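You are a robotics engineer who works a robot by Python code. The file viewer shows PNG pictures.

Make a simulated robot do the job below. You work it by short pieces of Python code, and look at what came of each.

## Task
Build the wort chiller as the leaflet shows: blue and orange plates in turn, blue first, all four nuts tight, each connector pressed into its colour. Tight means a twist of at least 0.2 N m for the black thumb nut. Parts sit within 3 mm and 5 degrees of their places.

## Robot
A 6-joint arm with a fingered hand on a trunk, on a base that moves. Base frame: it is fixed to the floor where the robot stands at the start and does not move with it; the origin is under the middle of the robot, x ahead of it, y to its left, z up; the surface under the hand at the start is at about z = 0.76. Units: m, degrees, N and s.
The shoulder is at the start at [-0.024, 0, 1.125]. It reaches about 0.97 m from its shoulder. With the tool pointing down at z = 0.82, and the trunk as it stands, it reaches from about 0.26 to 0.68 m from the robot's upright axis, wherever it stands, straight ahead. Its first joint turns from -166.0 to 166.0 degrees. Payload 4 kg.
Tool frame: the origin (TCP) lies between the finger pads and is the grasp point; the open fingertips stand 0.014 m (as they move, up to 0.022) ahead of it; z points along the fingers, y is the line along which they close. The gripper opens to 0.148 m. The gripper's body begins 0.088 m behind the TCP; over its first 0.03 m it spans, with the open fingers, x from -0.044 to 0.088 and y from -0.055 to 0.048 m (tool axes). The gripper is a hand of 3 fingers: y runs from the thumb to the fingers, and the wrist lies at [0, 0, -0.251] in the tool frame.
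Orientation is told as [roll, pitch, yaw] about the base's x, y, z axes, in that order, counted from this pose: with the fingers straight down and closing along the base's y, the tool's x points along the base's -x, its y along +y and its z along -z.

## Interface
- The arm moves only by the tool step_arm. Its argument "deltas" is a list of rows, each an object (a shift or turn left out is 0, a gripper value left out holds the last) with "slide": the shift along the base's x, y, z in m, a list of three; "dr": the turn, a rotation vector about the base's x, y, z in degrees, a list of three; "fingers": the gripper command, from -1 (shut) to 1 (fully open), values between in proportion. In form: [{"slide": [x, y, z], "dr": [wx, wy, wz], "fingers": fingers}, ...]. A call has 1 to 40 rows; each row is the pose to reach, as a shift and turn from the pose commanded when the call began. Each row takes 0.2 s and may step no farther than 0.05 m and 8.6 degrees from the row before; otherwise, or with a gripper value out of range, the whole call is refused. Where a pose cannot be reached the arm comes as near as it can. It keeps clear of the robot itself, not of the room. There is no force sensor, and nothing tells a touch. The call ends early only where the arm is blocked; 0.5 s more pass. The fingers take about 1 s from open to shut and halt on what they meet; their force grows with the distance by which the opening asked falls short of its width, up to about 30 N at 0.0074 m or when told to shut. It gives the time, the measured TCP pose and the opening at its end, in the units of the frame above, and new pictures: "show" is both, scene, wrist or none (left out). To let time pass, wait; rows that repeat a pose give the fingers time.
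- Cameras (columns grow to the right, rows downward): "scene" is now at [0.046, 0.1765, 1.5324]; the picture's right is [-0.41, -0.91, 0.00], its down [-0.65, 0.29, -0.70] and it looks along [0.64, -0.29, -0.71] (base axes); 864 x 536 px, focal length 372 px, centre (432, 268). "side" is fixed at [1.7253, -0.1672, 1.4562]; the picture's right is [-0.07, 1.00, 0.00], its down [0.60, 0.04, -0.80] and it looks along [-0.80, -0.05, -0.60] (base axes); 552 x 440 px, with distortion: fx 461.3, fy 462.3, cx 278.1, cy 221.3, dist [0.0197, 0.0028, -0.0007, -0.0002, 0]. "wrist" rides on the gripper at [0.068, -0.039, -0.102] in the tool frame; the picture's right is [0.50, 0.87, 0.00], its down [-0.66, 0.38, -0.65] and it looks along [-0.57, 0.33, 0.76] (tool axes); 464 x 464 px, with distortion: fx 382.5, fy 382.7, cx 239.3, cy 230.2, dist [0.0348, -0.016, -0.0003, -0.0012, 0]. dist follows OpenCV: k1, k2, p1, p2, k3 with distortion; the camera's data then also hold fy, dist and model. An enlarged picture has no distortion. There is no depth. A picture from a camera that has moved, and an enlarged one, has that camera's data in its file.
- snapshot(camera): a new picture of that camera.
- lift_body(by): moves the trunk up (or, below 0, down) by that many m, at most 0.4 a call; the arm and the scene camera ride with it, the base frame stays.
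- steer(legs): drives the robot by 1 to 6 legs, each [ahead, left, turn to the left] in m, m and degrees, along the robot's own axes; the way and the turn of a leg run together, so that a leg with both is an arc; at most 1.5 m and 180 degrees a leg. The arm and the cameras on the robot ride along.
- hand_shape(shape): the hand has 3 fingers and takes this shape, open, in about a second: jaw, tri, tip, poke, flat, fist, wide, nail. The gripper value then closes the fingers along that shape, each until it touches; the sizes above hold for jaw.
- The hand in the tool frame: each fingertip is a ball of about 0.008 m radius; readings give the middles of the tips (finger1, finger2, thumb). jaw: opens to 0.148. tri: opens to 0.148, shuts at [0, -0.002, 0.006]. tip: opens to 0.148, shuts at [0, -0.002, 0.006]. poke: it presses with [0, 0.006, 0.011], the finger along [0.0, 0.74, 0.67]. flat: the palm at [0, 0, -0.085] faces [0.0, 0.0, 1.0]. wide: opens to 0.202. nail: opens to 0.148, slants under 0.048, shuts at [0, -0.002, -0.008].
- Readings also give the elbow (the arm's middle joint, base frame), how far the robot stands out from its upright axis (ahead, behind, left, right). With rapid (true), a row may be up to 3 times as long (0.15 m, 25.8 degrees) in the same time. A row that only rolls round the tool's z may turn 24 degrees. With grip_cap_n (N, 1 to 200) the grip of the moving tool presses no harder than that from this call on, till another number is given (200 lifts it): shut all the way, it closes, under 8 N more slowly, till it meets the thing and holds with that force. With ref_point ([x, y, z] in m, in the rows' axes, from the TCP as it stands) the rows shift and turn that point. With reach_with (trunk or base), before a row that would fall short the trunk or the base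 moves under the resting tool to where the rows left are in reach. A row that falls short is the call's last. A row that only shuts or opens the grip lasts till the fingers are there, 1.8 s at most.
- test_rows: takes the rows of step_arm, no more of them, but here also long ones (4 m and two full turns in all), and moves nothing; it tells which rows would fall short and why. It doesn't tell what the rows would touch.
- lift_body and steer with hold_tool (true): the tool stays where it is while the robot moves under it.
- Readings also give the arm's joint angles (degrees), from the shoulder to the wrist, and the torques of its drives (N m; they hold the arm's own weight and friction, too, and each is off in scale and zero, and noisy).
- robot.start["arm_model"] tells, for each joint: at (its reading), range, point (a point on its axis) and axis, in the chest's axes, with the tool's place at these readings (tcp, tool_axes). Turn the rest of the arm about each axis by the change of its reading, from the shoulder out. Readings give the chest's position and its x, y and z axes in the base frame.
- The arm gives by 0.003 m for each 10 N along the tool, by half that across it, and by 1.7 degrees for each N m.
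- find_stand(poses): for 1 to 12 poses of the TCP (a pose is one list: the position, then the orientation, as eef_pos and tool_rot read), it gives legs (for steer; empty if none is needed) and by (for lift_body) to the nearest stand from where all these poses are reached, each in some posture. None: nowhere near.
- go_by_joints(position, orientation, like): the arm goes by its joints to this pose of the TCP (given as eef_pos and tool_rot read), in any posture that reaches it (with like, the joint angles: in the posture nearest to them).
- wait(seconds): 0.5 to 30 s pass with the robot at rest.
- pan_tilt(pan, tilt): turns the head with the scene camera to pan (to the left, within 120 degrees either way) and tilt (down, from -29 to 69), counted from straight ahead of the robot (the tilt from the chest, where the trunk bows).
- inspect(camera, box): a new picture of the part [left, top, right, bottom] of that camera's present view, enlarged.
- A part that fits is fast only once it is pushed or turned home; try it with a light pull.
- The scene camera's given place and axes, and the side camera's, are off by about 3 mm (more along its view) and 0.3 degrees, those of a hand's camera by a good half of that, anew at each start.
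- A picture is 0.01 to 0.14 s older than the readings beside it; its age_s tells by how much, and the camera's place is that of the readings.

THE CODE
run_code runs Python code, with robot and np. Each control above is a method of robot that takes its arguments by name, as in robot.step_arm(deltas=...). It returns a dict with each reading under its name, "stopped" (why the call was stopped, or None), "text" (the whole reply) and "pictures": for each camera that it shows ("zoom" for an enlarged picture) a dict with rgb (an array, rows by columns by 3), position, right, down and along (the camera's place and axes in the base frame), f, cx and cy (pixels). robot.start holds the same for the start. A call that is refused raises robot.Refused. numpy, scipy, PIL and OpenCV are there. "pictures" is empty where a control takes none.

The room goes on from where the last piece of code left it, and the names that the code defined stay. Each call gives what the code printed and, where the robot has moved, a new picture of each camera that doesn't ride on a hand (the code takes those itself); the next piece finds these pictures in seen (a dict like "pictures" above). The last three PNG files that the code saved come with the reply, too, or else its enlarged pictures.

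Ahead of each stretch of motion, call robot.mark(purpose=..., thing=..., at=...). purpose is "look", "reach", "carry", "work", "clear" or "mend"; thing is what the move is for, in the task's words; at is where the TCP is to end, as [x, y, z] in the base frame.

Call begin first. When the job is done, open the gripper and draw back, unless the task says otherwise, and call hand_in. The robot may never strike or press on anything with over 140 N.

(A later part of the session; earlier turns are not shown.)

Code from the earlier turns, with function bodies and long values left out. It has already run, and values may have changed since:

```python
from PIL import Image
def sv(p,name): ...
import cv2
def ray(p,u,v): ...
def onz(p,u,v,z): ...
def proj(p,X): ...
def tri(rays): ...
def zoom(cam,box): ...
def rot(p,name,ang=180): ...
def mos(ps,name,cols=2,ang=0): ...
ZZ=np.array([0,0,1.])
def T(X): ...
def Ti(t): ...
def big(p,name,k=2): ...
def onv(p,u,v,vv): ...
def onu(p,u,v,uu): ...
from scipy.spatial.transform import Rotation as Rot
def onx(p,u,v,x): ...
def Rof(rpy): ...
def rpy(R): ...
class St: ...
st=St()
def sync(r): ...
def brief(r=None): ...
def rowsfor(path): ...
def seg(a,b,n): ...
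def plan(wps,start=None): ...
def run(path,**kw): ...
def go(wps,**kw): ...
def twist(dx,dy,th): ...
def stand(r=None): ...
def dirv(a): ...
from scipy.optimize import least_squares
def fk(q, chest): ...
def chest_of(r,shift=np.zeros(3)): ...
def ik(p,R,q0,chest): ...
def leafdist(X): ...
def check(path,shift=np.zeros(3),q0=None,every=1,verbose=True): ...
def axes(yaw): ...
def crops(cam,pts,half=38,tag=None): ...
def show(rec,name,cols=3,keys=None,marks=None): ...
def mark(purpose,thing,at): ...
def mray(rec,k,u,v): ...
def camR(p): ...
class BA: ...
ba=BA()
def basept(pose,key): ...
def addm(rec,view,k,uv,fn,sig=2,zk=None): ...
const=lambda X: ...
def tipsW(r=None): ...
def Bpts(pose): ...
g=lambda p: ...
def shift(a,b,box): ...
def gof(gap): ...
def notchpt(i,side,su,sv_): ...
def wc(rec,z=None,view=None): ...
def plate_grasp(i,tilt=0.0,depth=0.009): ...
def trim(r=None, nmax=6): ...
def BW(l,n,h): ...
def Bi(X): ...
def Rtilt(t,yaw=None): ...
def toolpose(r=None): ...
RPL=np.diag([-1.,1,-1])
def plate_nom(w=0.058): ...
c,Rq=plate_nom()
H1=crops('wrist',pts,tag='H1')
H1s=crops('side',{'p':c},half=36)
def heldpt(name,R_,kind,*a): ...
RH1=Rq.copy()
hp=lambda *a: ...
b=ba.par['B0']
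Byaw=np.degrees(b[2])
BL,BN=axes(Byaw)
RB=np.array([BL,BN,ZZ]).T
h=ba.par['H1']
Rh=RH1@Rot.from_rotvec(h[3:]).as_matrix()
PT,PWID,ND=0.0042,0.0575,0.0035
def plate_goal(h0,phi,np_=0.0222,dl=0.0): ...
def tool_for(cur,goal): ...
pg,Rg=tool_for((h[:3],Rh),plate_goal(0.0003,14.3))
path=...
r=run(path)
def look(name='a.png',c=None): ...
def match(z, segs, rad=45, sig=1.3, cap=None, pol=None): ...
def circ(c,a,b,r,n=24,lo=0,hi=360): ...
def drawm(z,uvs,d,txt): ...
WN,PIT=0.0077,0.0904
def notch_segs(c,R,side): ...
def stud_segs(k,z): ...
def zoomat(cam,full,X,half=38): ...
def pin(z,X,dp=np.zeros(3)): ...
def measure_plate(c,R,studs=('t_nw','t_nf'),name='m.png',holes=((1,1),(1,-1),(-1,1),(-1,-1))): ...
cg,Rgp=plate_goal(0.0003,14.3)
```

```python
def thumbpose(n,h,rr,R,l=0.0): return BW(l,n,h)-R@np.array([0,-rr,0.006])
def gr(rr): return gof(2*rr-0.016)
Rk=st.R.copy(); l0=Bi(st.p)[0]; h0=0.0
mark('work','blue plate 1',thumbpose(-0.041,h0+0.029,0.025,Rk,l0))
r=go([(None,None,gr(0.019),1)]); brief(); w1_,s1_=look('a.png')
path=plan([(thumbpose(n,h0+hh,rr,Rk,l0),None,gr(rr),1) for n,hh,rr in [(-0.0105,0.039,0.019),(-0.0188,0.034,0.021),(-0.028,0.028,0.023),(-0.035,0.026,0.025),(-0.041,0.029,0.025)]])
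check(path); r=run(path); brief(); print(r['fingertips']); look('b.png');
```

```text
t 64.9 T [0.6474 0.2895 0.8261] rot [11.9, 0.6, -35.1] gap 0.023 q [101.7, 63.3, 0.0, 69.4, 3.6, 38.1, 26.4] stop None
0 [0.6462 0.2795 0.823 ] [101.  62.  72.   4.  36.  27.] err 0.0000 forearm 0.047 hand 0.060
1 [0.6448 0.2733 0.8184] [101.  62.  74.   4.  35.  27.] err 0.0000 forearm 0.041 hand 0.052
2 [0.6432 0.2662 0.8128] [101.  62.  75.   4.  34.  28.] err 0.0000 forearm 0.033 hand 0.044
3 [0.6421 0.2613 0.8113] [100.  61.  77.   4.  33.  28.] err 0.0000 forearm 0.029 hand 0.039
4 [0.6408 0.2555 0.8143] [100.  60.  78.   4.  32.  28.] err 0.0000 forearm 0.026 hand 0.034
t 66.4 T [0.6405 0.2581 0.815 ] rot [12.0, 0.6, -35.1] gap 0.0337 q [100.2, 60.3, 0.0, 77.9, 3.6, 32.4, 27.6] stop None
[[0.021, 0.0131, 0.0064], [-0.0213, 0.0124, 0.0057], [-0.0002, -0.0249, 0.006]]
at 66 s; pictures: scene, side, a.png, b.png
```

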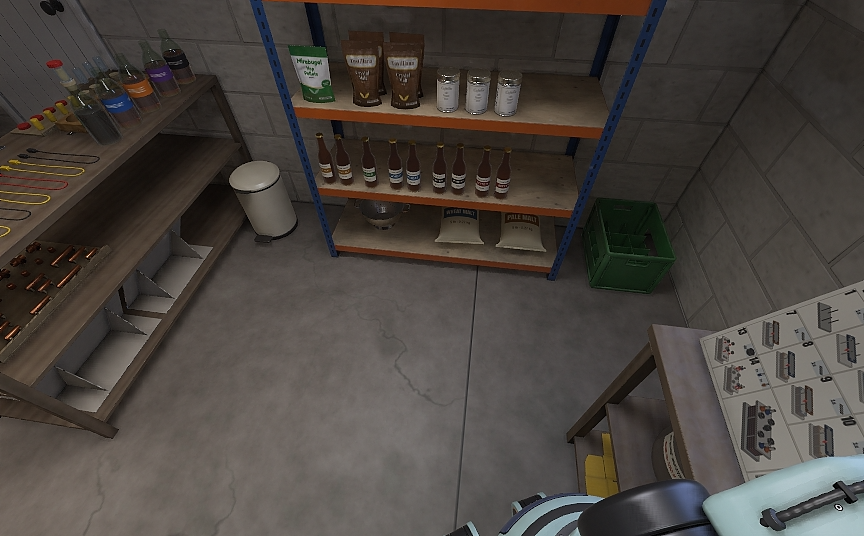

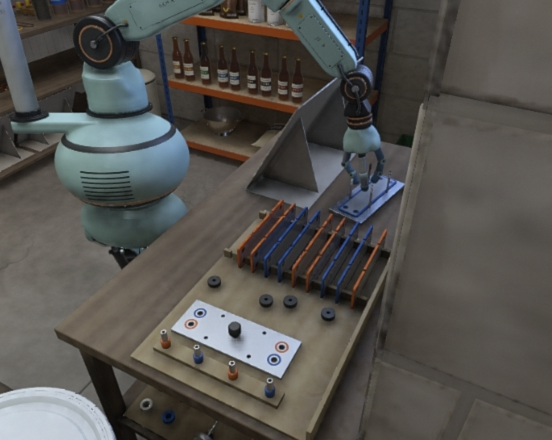

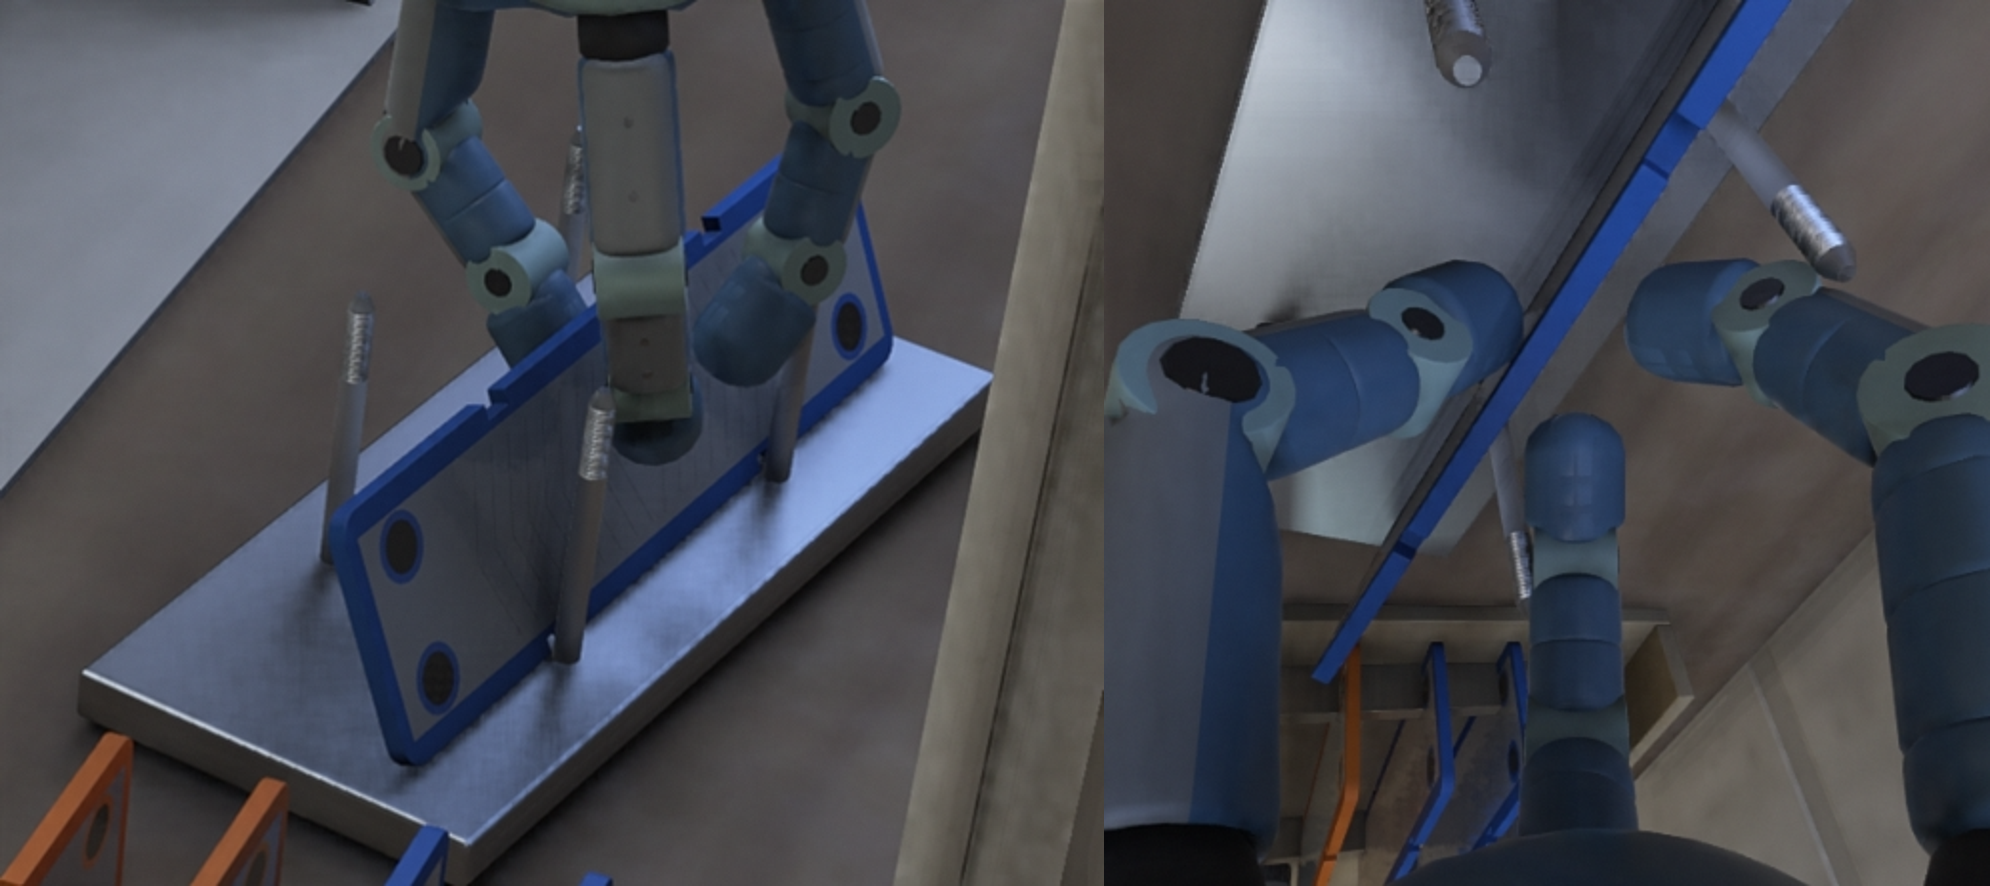

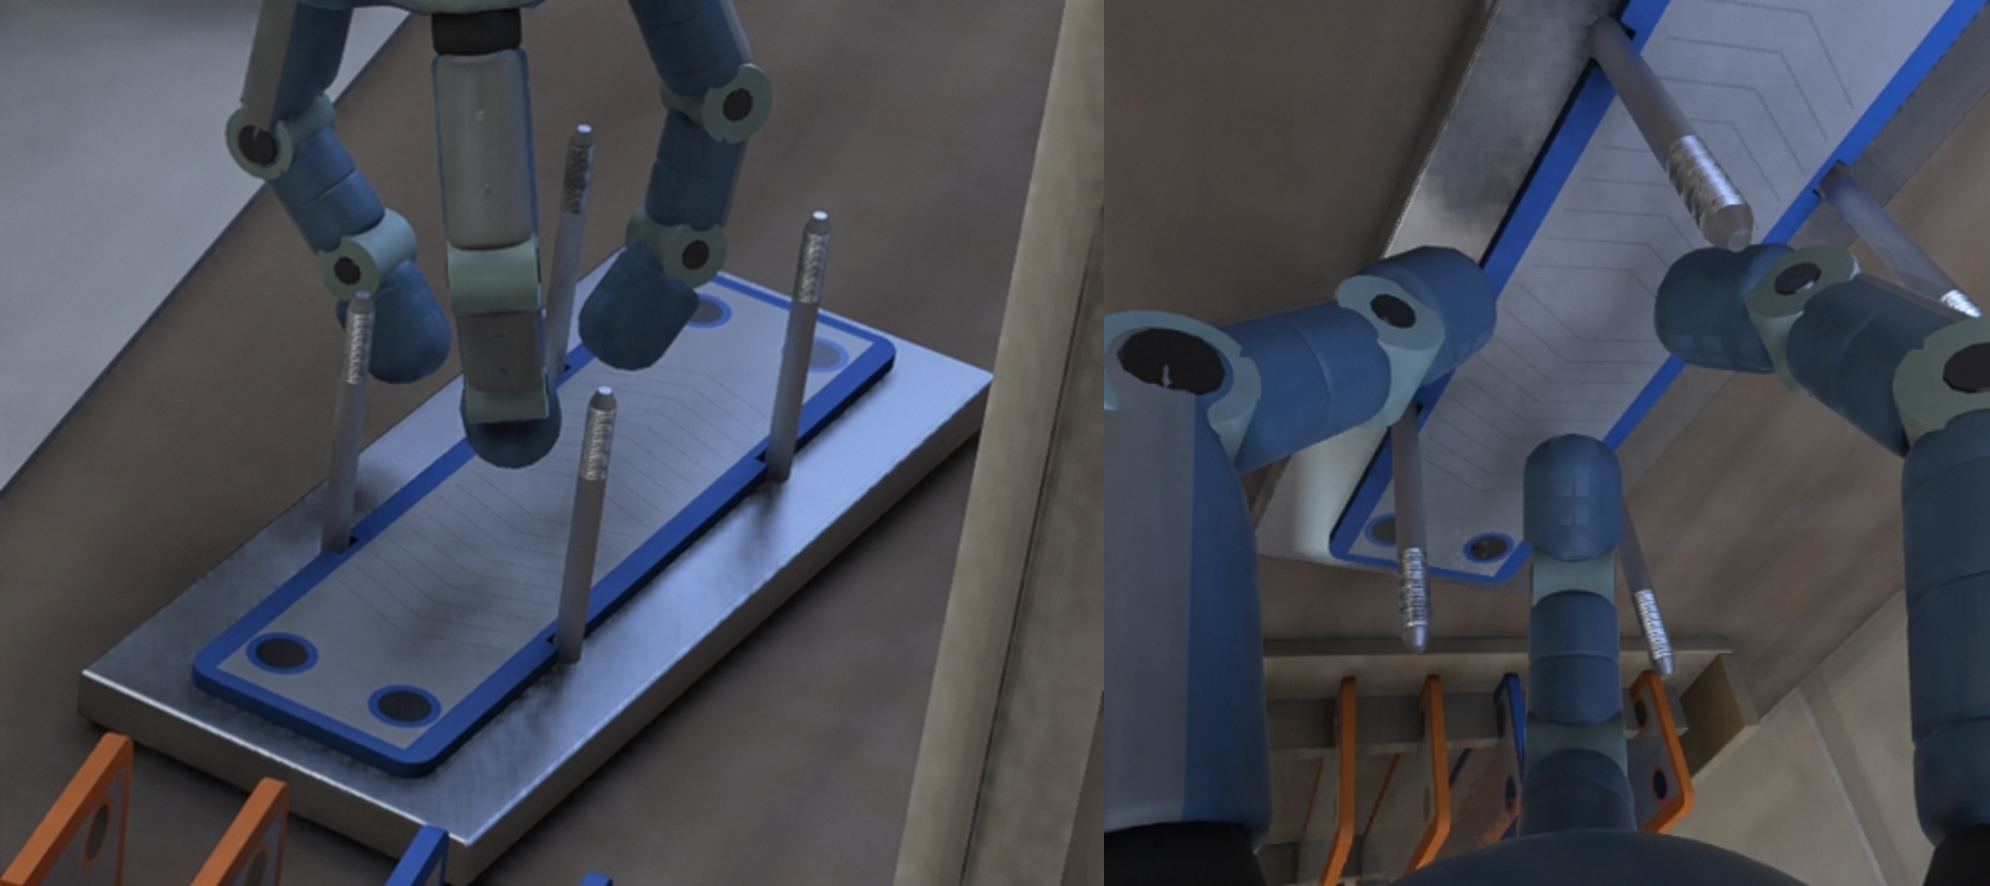

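```python
INH=(np.array([0.001,-0.0027,0.0225]),Rot.from_rotvec(np.radians([2.0,0,0])).as_matrix())  # plate in the tool frame
def held(): return st.p+st.R@INH[0], st.R@RPL@INH[1]
def tool_from_plate(goal):
    c,R=goal; Rt=R@INH[1].T@RPL; return c-Rt@INH[0],Rt
def fetch(i,name,tilt=0.0,depth=0.010):
    Gp,Rp=plate_grasp(i,tilt,depth); v=T(Gp)[1]
    mark('reach',name,Gp)
    up=st.p.copy(); up[2]=max(0.868,up[2]+0.03)
    path=plan([(up+BN*0.004,None,None,0.035),(Ti((0.74,0.265,0.885)),Rtilt(6+tilt/2,-31),gof(0.020),0.045),(Ti((0.86,min(v,0.3)*0.5+0.13,0.885)),Rp,None,0.045),(Gp+[0,0,0.045],None,None,0.045),(Gp+[0,0,0.015],None,None,0.03),(Gp,None,None,0.008)])
    return path,Gp
def grab():
    r=go([(None,None,-1,1)],grip_cap_n=15); brief(); print(r['fingertips']); return r
def bring(k,name,Rv=None):
    h0=k*PT; pg,Rg=tool_from_plate(plate_goal(h0+0.006,14.0,np_=0.016))
    mark('carry',name,pg+BN*0.006-ZZ*0.006)
    p1=st.p.copy(); v=T(p1)[1]
    wps=[(p1+[0,0,0.03],None,None,0.01),(p1+[0,0,0.078],None,None,0.03)]
    if v<0.2: wps.append((Ti((0.90,0.22,0.912)),None,None,0.045))
    wps+=[(Ti((0.79,0.27,0.912)),Rtilt(6,-29),None,0.045),(np.r_[pg[:2],0.908],Rg,None,0.045),(pg+ZZ*0.02,None,None,0.03),(pg,None,None,0.02)]
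    r=go(wps); brief(); print(trim()[0],r['fingertips']); return r
path,Gp=fetch(1,'orange plate 1'); check(path,every=3)
r=run(path); brief(); print(trim()[0])
sa=crops('side',{'h':Gp},half=36); wa=robot.snapshot(camera='wrist')['pictures']['wrist']
grab(); bring(1,'orange plate 1')
cur=measure_plate(*held(),name='b.png'); mos([wa,sa['z']['h']],'a.png')
```

```text
0 [0.6412 0.2574 0.8411] [101.  58.  78.   3.  35.  28.] err 0.0000 forearm 0.046 hand 0.047
3 [0.7072 0.2631 0.8793] [108.  55.  77.   7.  43.  15.] err 0.0000 forearm 0.089 hand 0.077
6 [0.8    0.2262 0.885 ] [117.  52.  84.   9.  45.  -1.] err 0.0000 forearm 0.090 hand 0.054
9 [0.8833 0.1632 0.8786] [126.  49.  95.   9.  41. -15.] err 0.0000 forearm 0.105 hand 0.032
12 [0.9299 0.1147 0.8359] [131.  50. 104.  11.  32. -23.] err 0.0000 forearm 0.118 hand 0.071
14 [0.9299 0.1147 0.8209] [131.  52. 103.  11.  30. -23.] err 0.0000 forearm 0.113 hand 0.072
t 69.8 T [0.9293 0.1153 0.8204] rot [-0.3, 0.1, -23.0] gap 0.0185 q [131.0, 52.2, 0.0, 103.2, 11.4, 30.4, -23.2] stop None
[-0.0003  0.0007 -0.0005]
t 70.9 T [0.928  0.1166 0.8205] rot [-0.3, 0.1, -23.0] gap 0.0023 q [131.0, 52.1, 0.0, 103.2, 11.4, 30.5, -23.2] stop None
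[[0.0053, 0.0056, 0.0064], [-0.0063, 0.0047, 0.0051], [-0.0001, -0.0104, 0.0055]]
t 74.9 T [0.6429 0.2836 0.8365] rot [11.8, -0.1, -35.5] gap 0.0019 q [101.2, 61.9, 0.0, 70.3, 2.4, 39.1, 28.1] stop None
[-0.0018  0.0026  0.0012] [[0.0052, 0.005, 0.0044], [-0.0043, 0.0044, 0.0054], [-0.0001, -0.0104, 0.0055]]
foot mm [-1.2423 19.1971  5.2991] centre l -1.29 angles [14.834   0.0074 -0.5206] view [-0.7208 -0.3875 -0.0194] res {'n-1': 0.4, 'n1': 0.8, 't_nw': 0.6, 't_nf': 0.7, 'h11': 0.8, 'h1-1': 0.7, 'h-11': 1.1, 'h-1-1': 0.1}
at 75 s; pictures: scene, side, a.png
```

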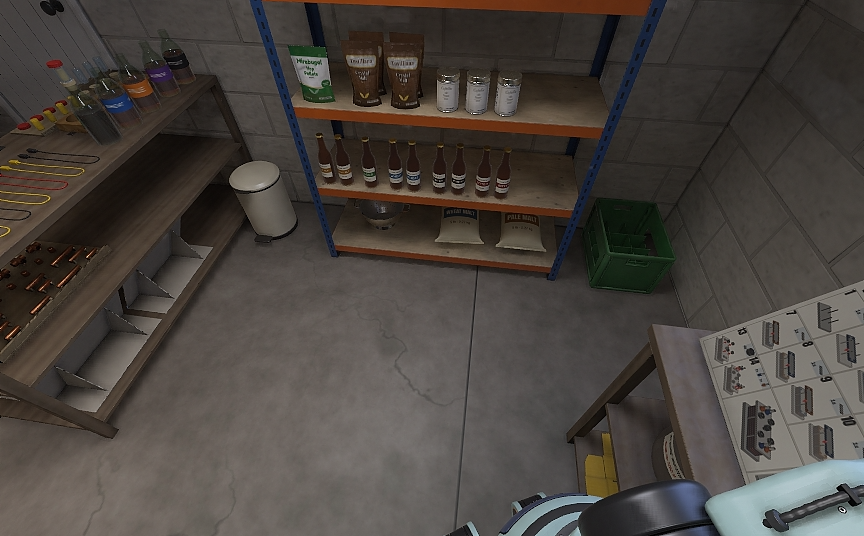

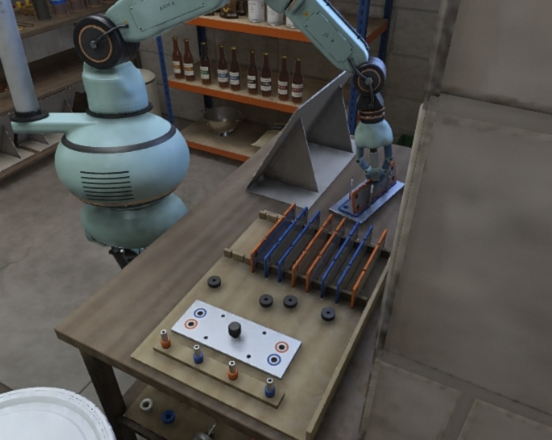

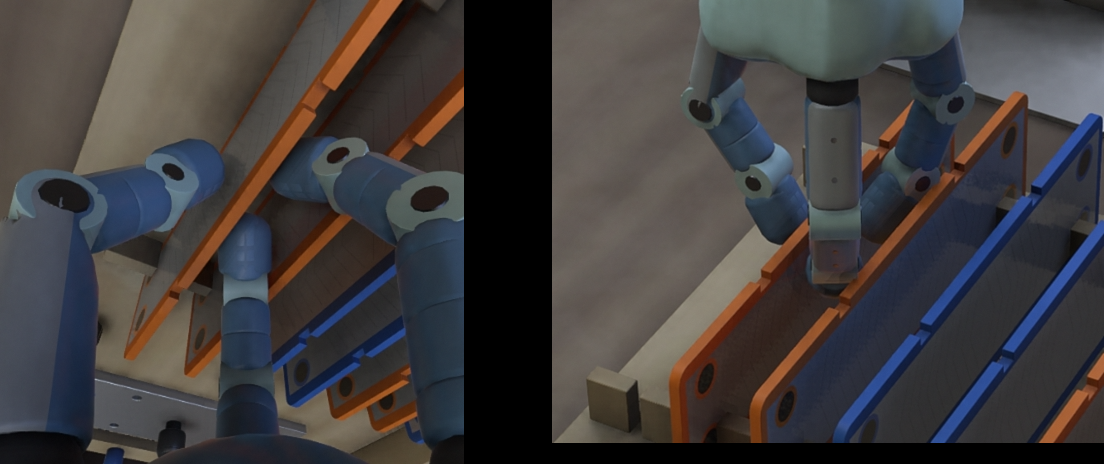

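```python
Image.open('b.png').resize((1900,380)).save('c.png'); look('a.png')
print(st.R.T@(cur[0]-st.p), Bi(st.p))
```

```text
[ 0.0016 -0.0013  0.0282] [0.0003 0.0093 0.0615]
at 75 s; pictures: c.png, a.png
```

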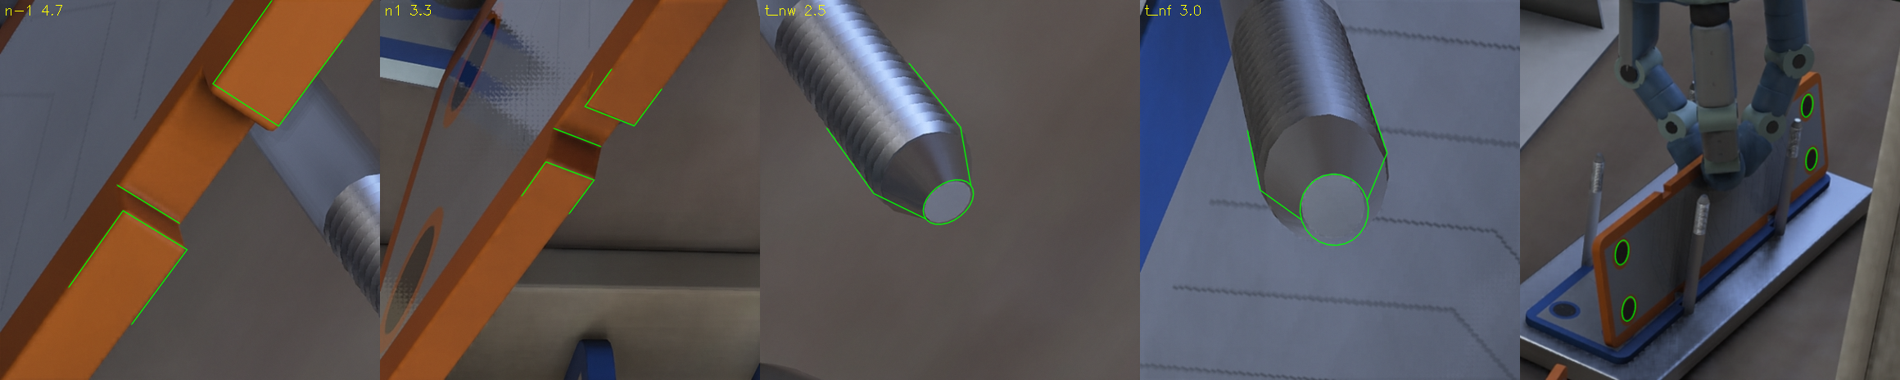

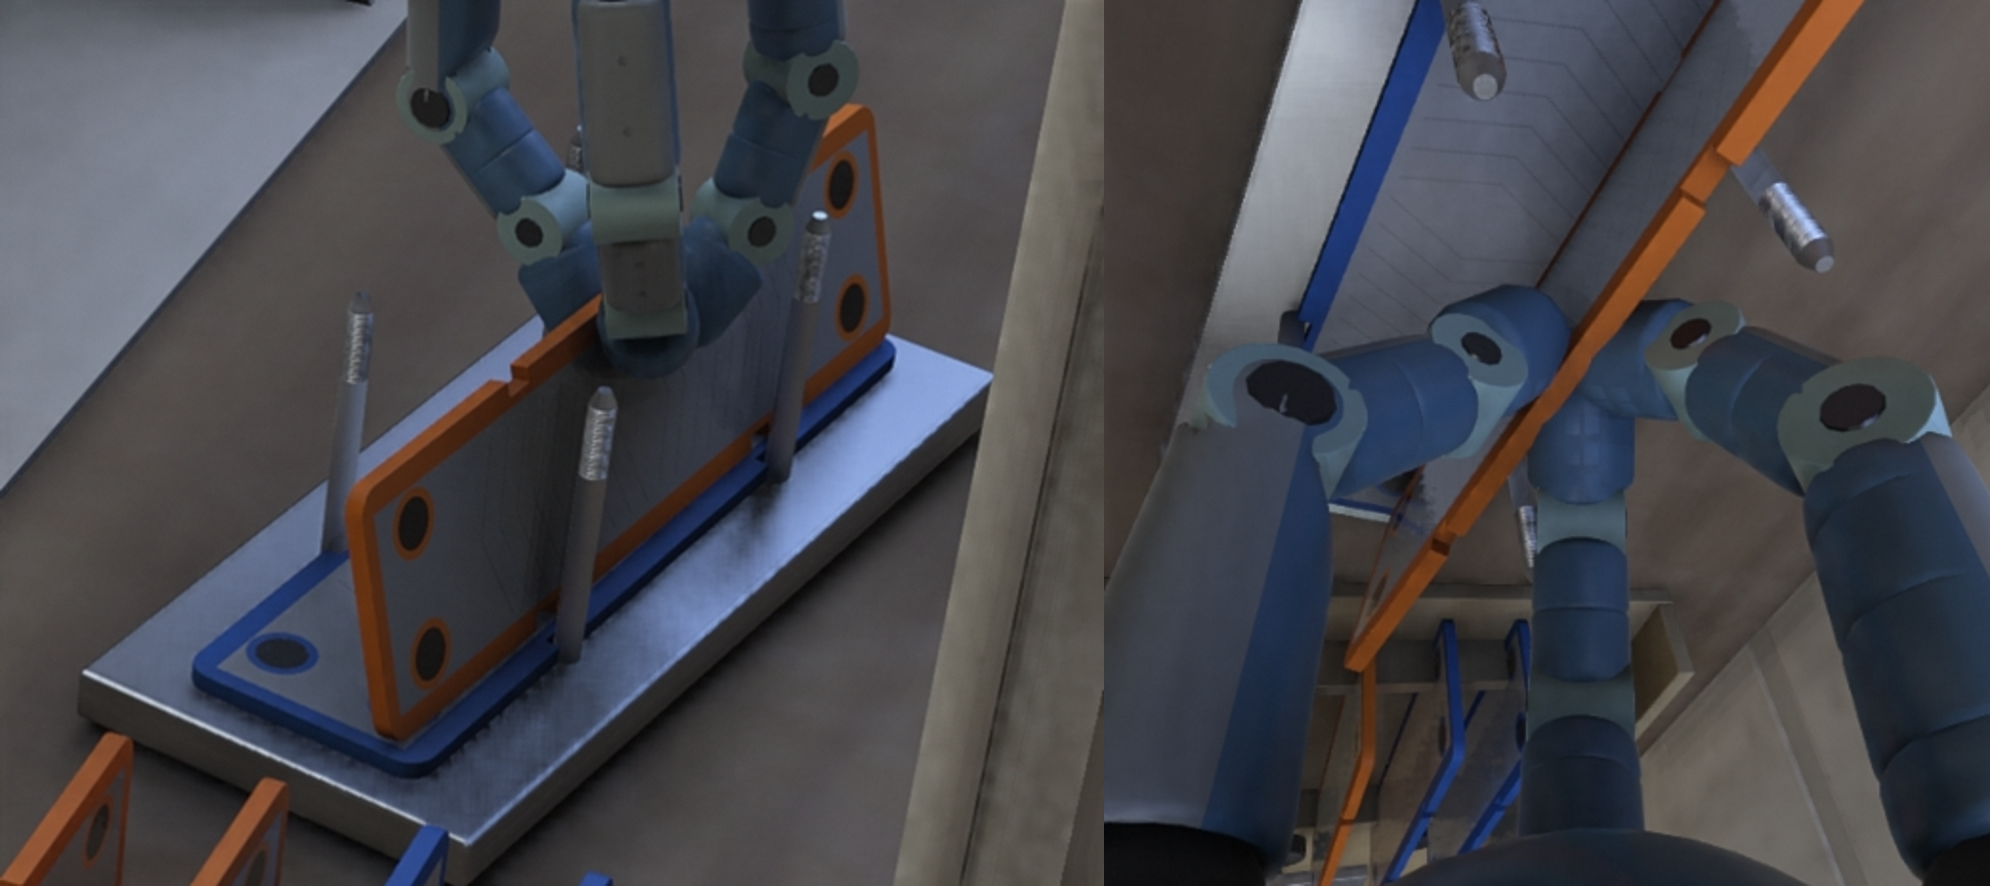

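```python
import functools
_mos=mos
def mos(ps,name,cols=2,ang=0):
    _mos(ps,name,cols,ang); im=Image.open(name)
    if im.width>1900: im.resize((1900,int(im.height*1900/im.width)),Image.LANCZOS).save(name)
def seat(k,cur,**kw):
    phi=Rot.from_matrix(RB.T@cur[1]).as_euler('xyz',degrees=True)[0]
    goal=plate_goal(k*PT+0.0002,phi,np_=0.0222)
    pg,Rg=tool_for(cur,goal)
    r=go([(pg+ZZ*0.001,Rg,None,1),(pg,None,None,1)]); brief()
    return measure_plate(*goal,**kw)
def good(k,cur):
    f=Bi(cur[0]+cur[1]@np.array([0,-PT/2,-PWID/2])); e=Rot.from_matrix(RB.T@cur[1]).as_euler('xyz',degrees=True)
    return abs(Bi(cur[0])[0])<0.0013 and 0.0203<f[1]<0.0245 and abs(f[2]-k*PT)<0.0015 and abs(e[2])<1.2 and abs(e[1])<0.8
def tipover(k,name):
    Rk=st.R.copy(); l0=Bi(st.p)[0]; h0=k*PT
    mark('work',name,thumbpose(-0.041,h0+0.029,0.025,Rk,l0))
    path=[(st.p.copy(),Rk,gr(0.019))]
    path+=plan([(thumbpose(n,h0+hh,rr,Rk,l0),None,gr(rr),1) for n,hh,rr in [(-0.009,0.040,0.019),(-0.0188,0.034,0.021),(-0.028,0.028,0.023),(-0.035,0.026,0.025),(-0.041,0.029,0.025)]],start=path[0])
    r=run(path); brief(); return r
cur=seat(1,cur,name='b.png')
if good(1,cur): tipover(1,'orange plate 1')
look('a.png');
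```

```text
t 75.4 T [0.6458 0.286  0.8371] rot [11.9, -0.1, -35.0] gap 0.0019 q [101.5, 62.1, 0.0, 70.0, 2.6, 39.1, 27.1] stop None
foot mm [ 1.5554 21.4887  5.0655] centre l 1.48 angles [14.5354 -0.0365 -0.5833] view [-0.9788  1.0996 -0.9742] res {'n-1': 0.6, 'n1': 1.0, 't_nw': 0.6, 't_nf': 0.4, 'h11': 0.6, 'h1-1': 0.7, 'h-11': 0.3, 'h-1-1': 0.2}
at 75 s; pictures: scene, side, b.png, a.png
```

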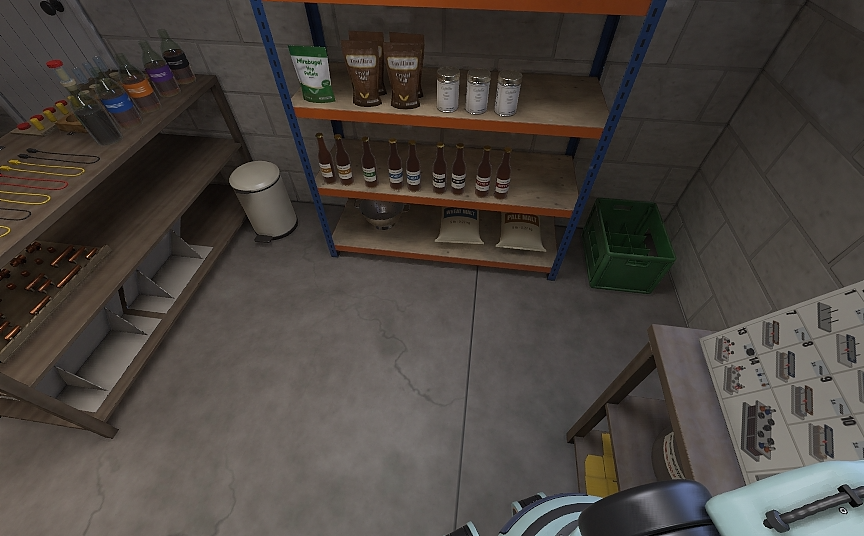

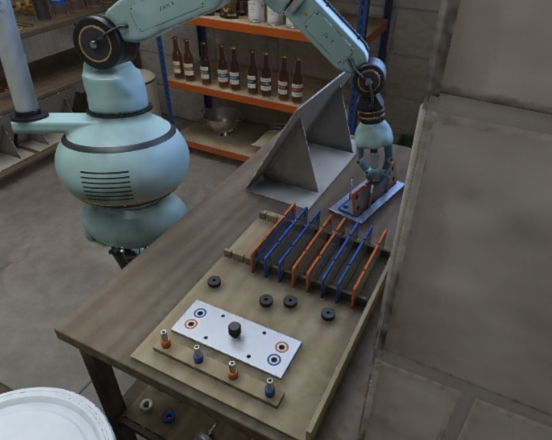

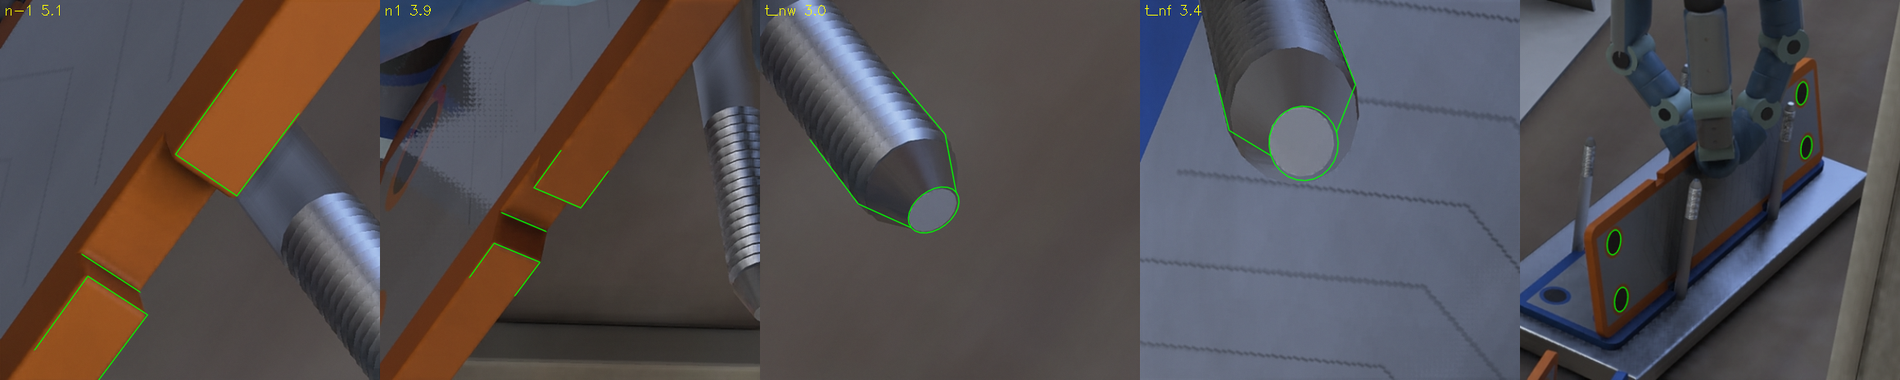

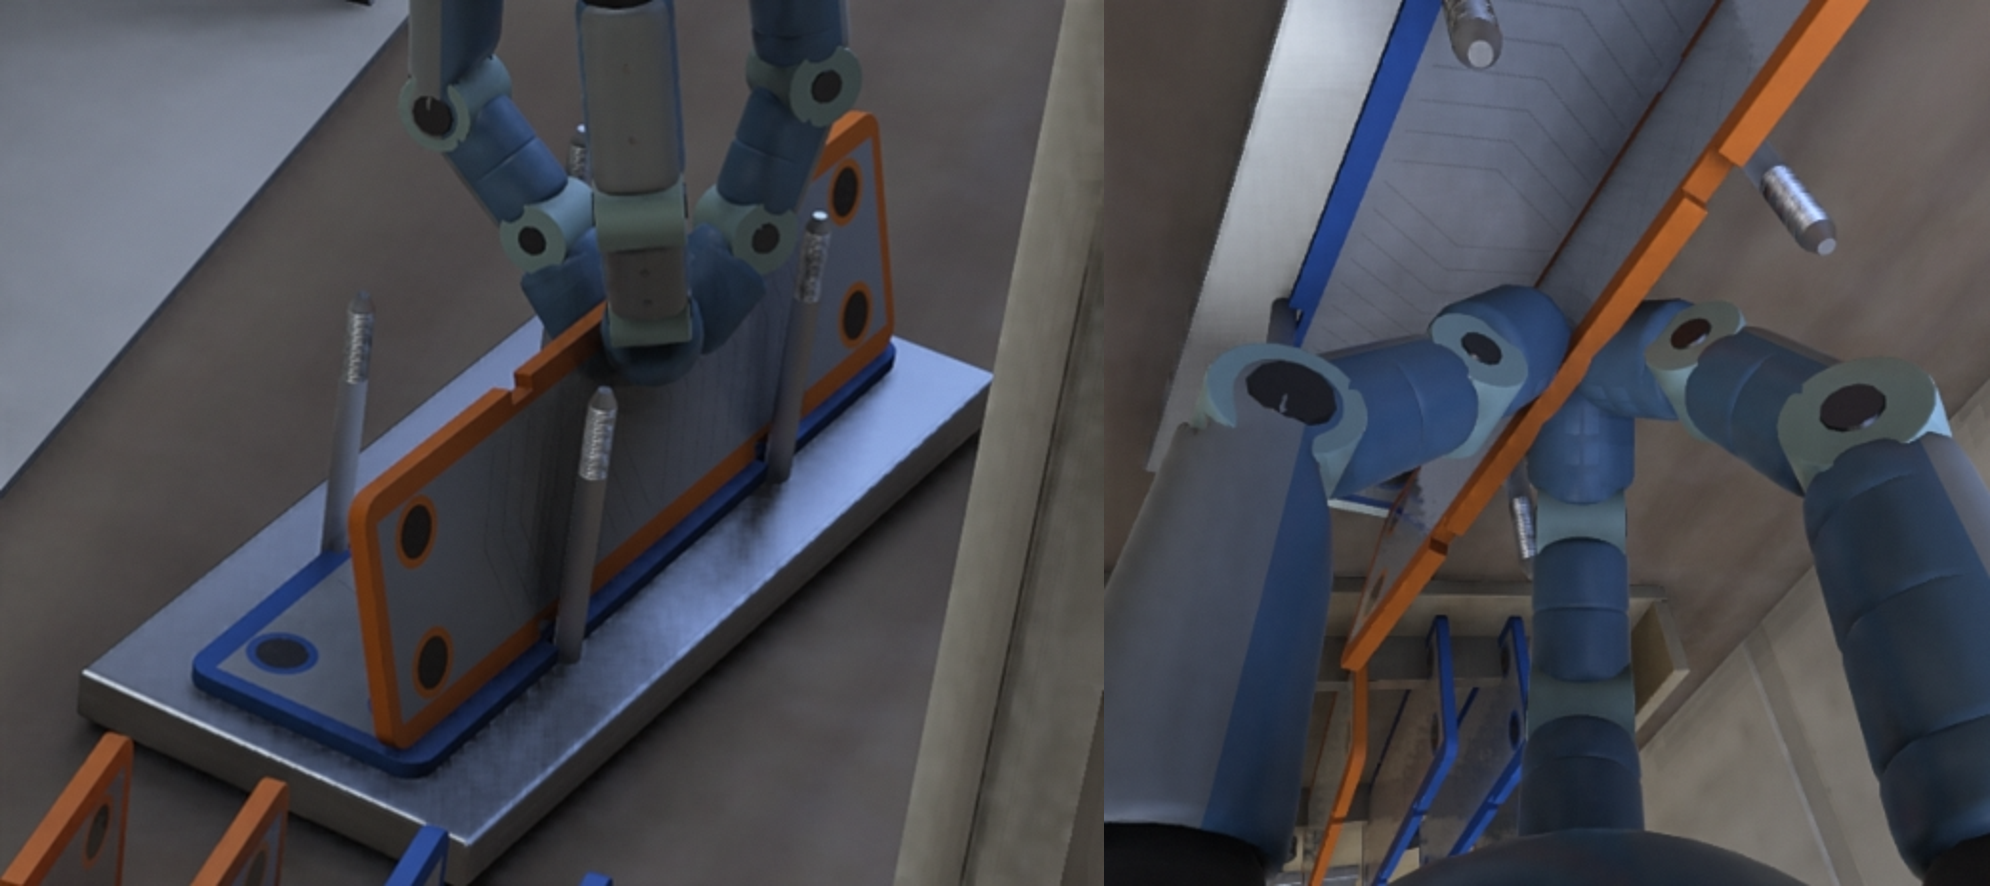

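```python
def nudge(k,cur,**kw):
    phi=Rot.from_matrix(RB.T@cur[1]).as_euler('xyz',degrees=True)[0]
    goal=plate_goal(k*PT+0.0003,phi,np_=0.0222)
    pg,Rg=tool_for(cur,goal)
    r=go([(pg,Rg,None,1)]); brief()
    return measure_plate(*goal,**kw)
cur=nudge(1,cur,name='b.png')
if good(1,cur): tipover(1,'orange plate 1')
look('a.png');
```

```text
t 76.0 T [0.645  0.2867 0.8362] rot [11.8, -0.2, -34.5] gap 0.0019 q [101.5, 62.2, 0.0, 69.8, 2.7, 39.1, 26.5] stop None
foot mm [ 1.4284 21.9087  4.8248] centre l 1.37 angles [14.2924 -0.0368 -0.51  ] view [ 0.4382 -0.6248  0.0245] res {'n-1': 0.5, 'n1': 0.9, 't_nw': 0.7, 't_nf': 0.5, 'h11': 0.6, 'h1-1': 0.8, 'h-11': 0.4, 'h-1-1': 0.2}
at 76 s; pictures: scene, side, b.png, a.png
```

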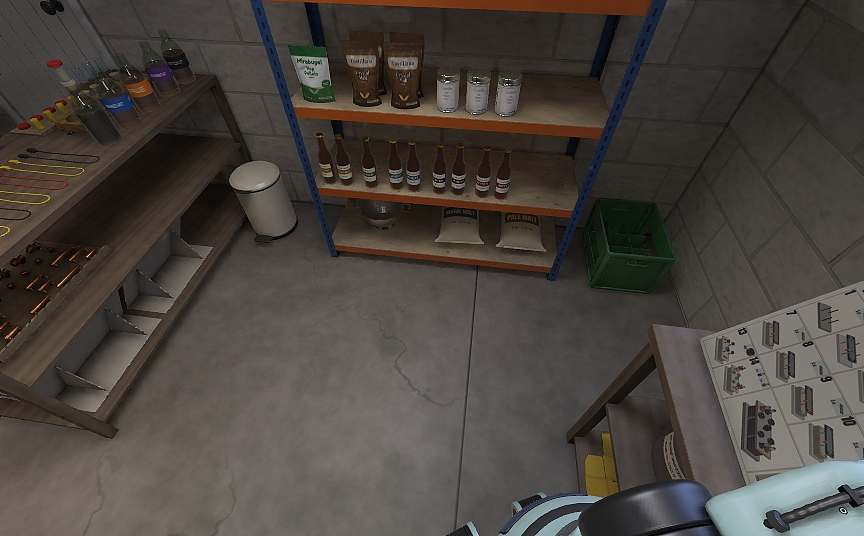

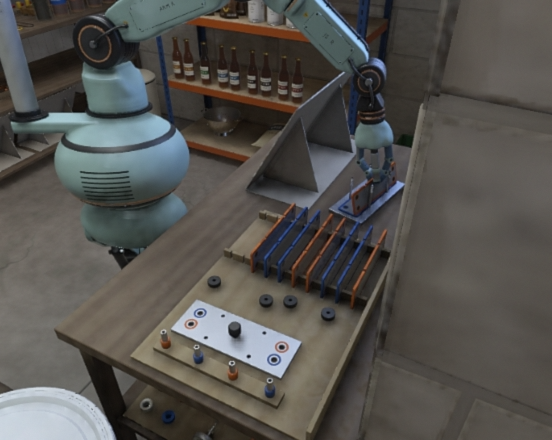

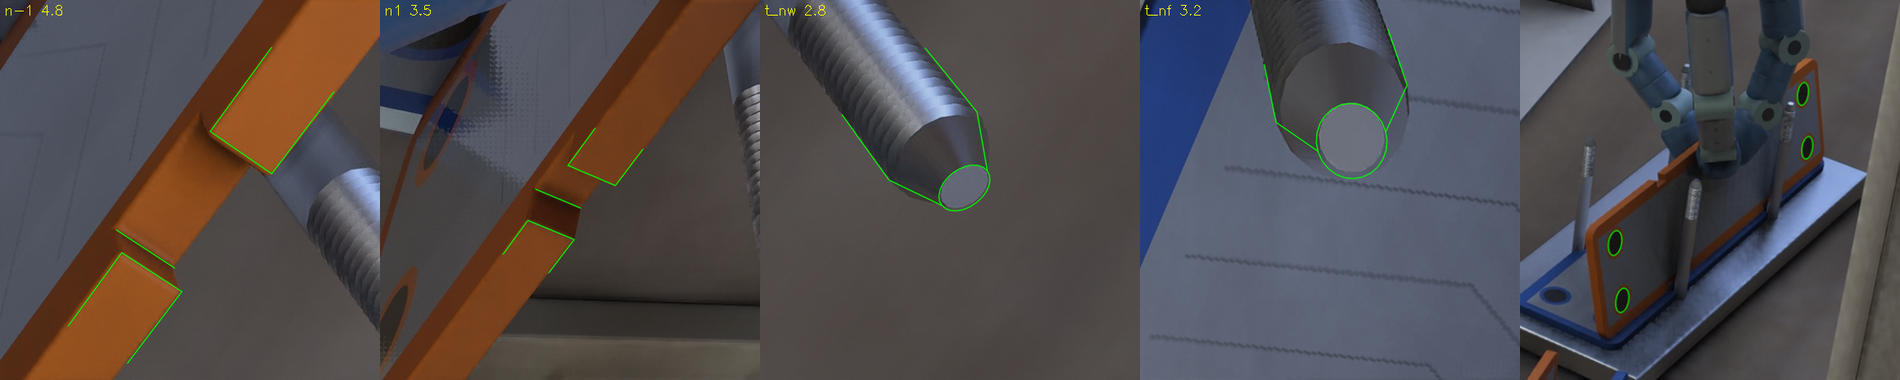

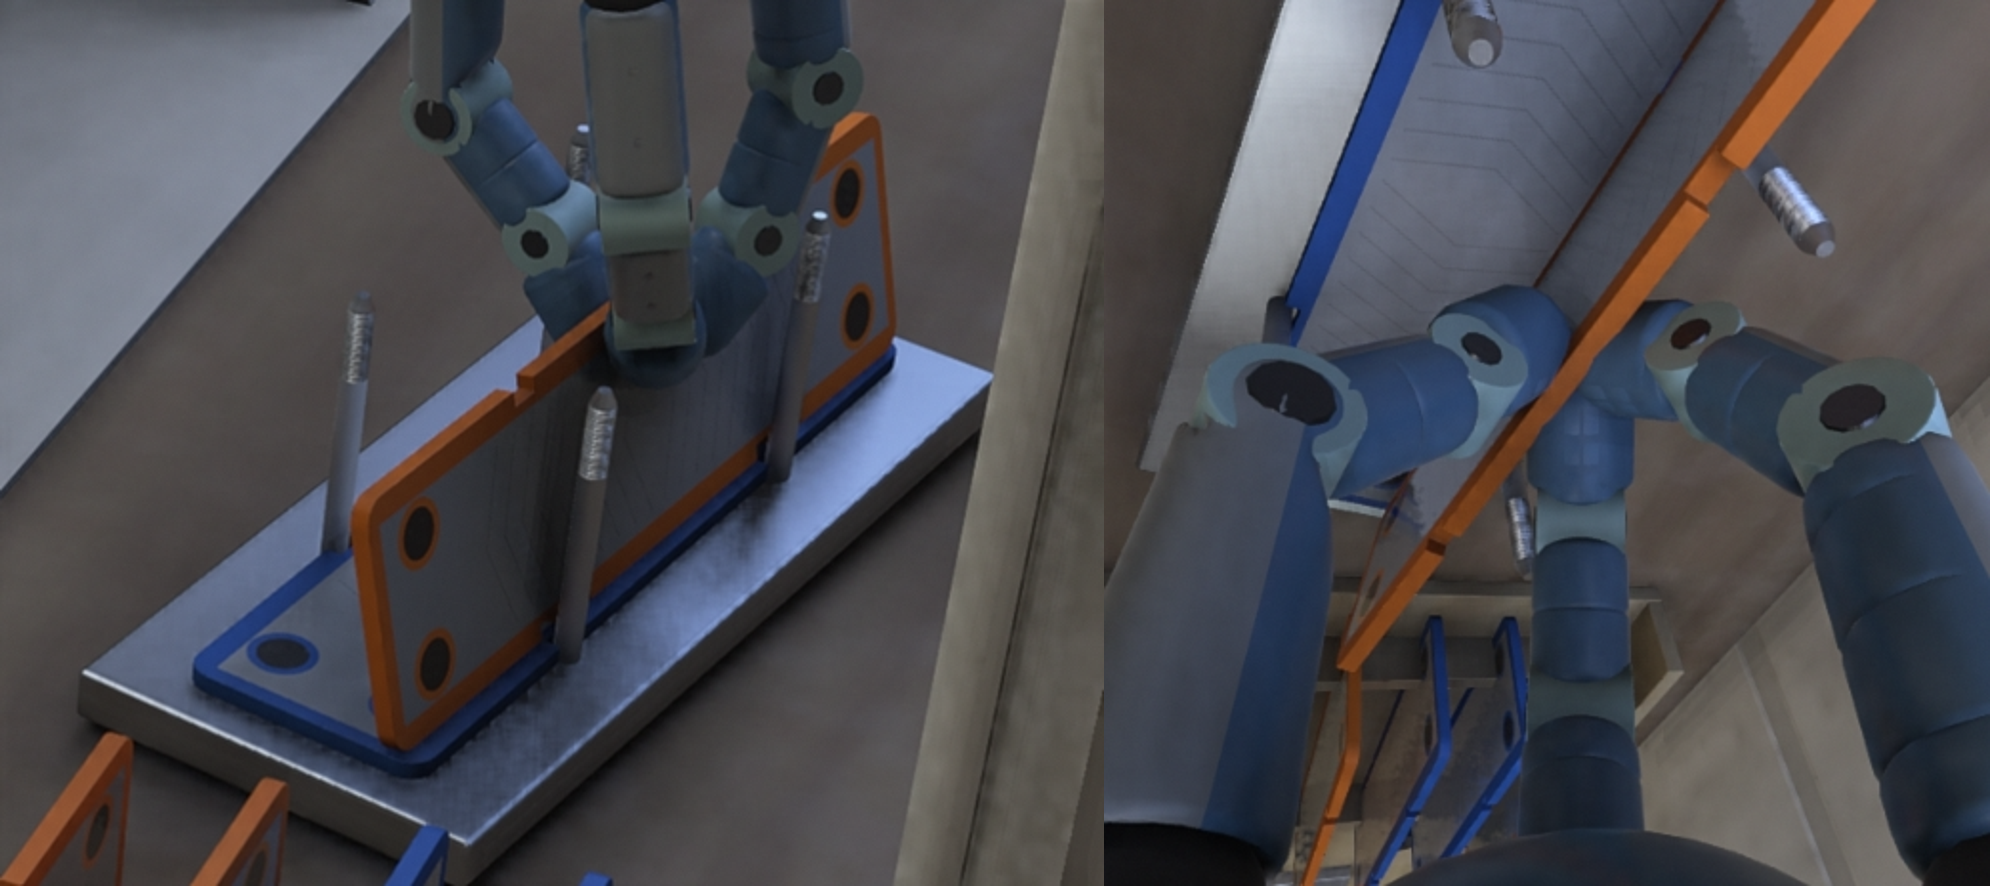

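```python
tipover(1,'orange plate 1'); look('a.png');
```

```text
t 78.4 T [0.638  0.2569 0.819 ] rot [11.9, -0.2, -34.5] gap 0.032 q [99.9, 60.1, 0.0, 77.4, 2.6, 33.4, 28.0] stop None
at 78 s; pictures: scene, side, a.png
```

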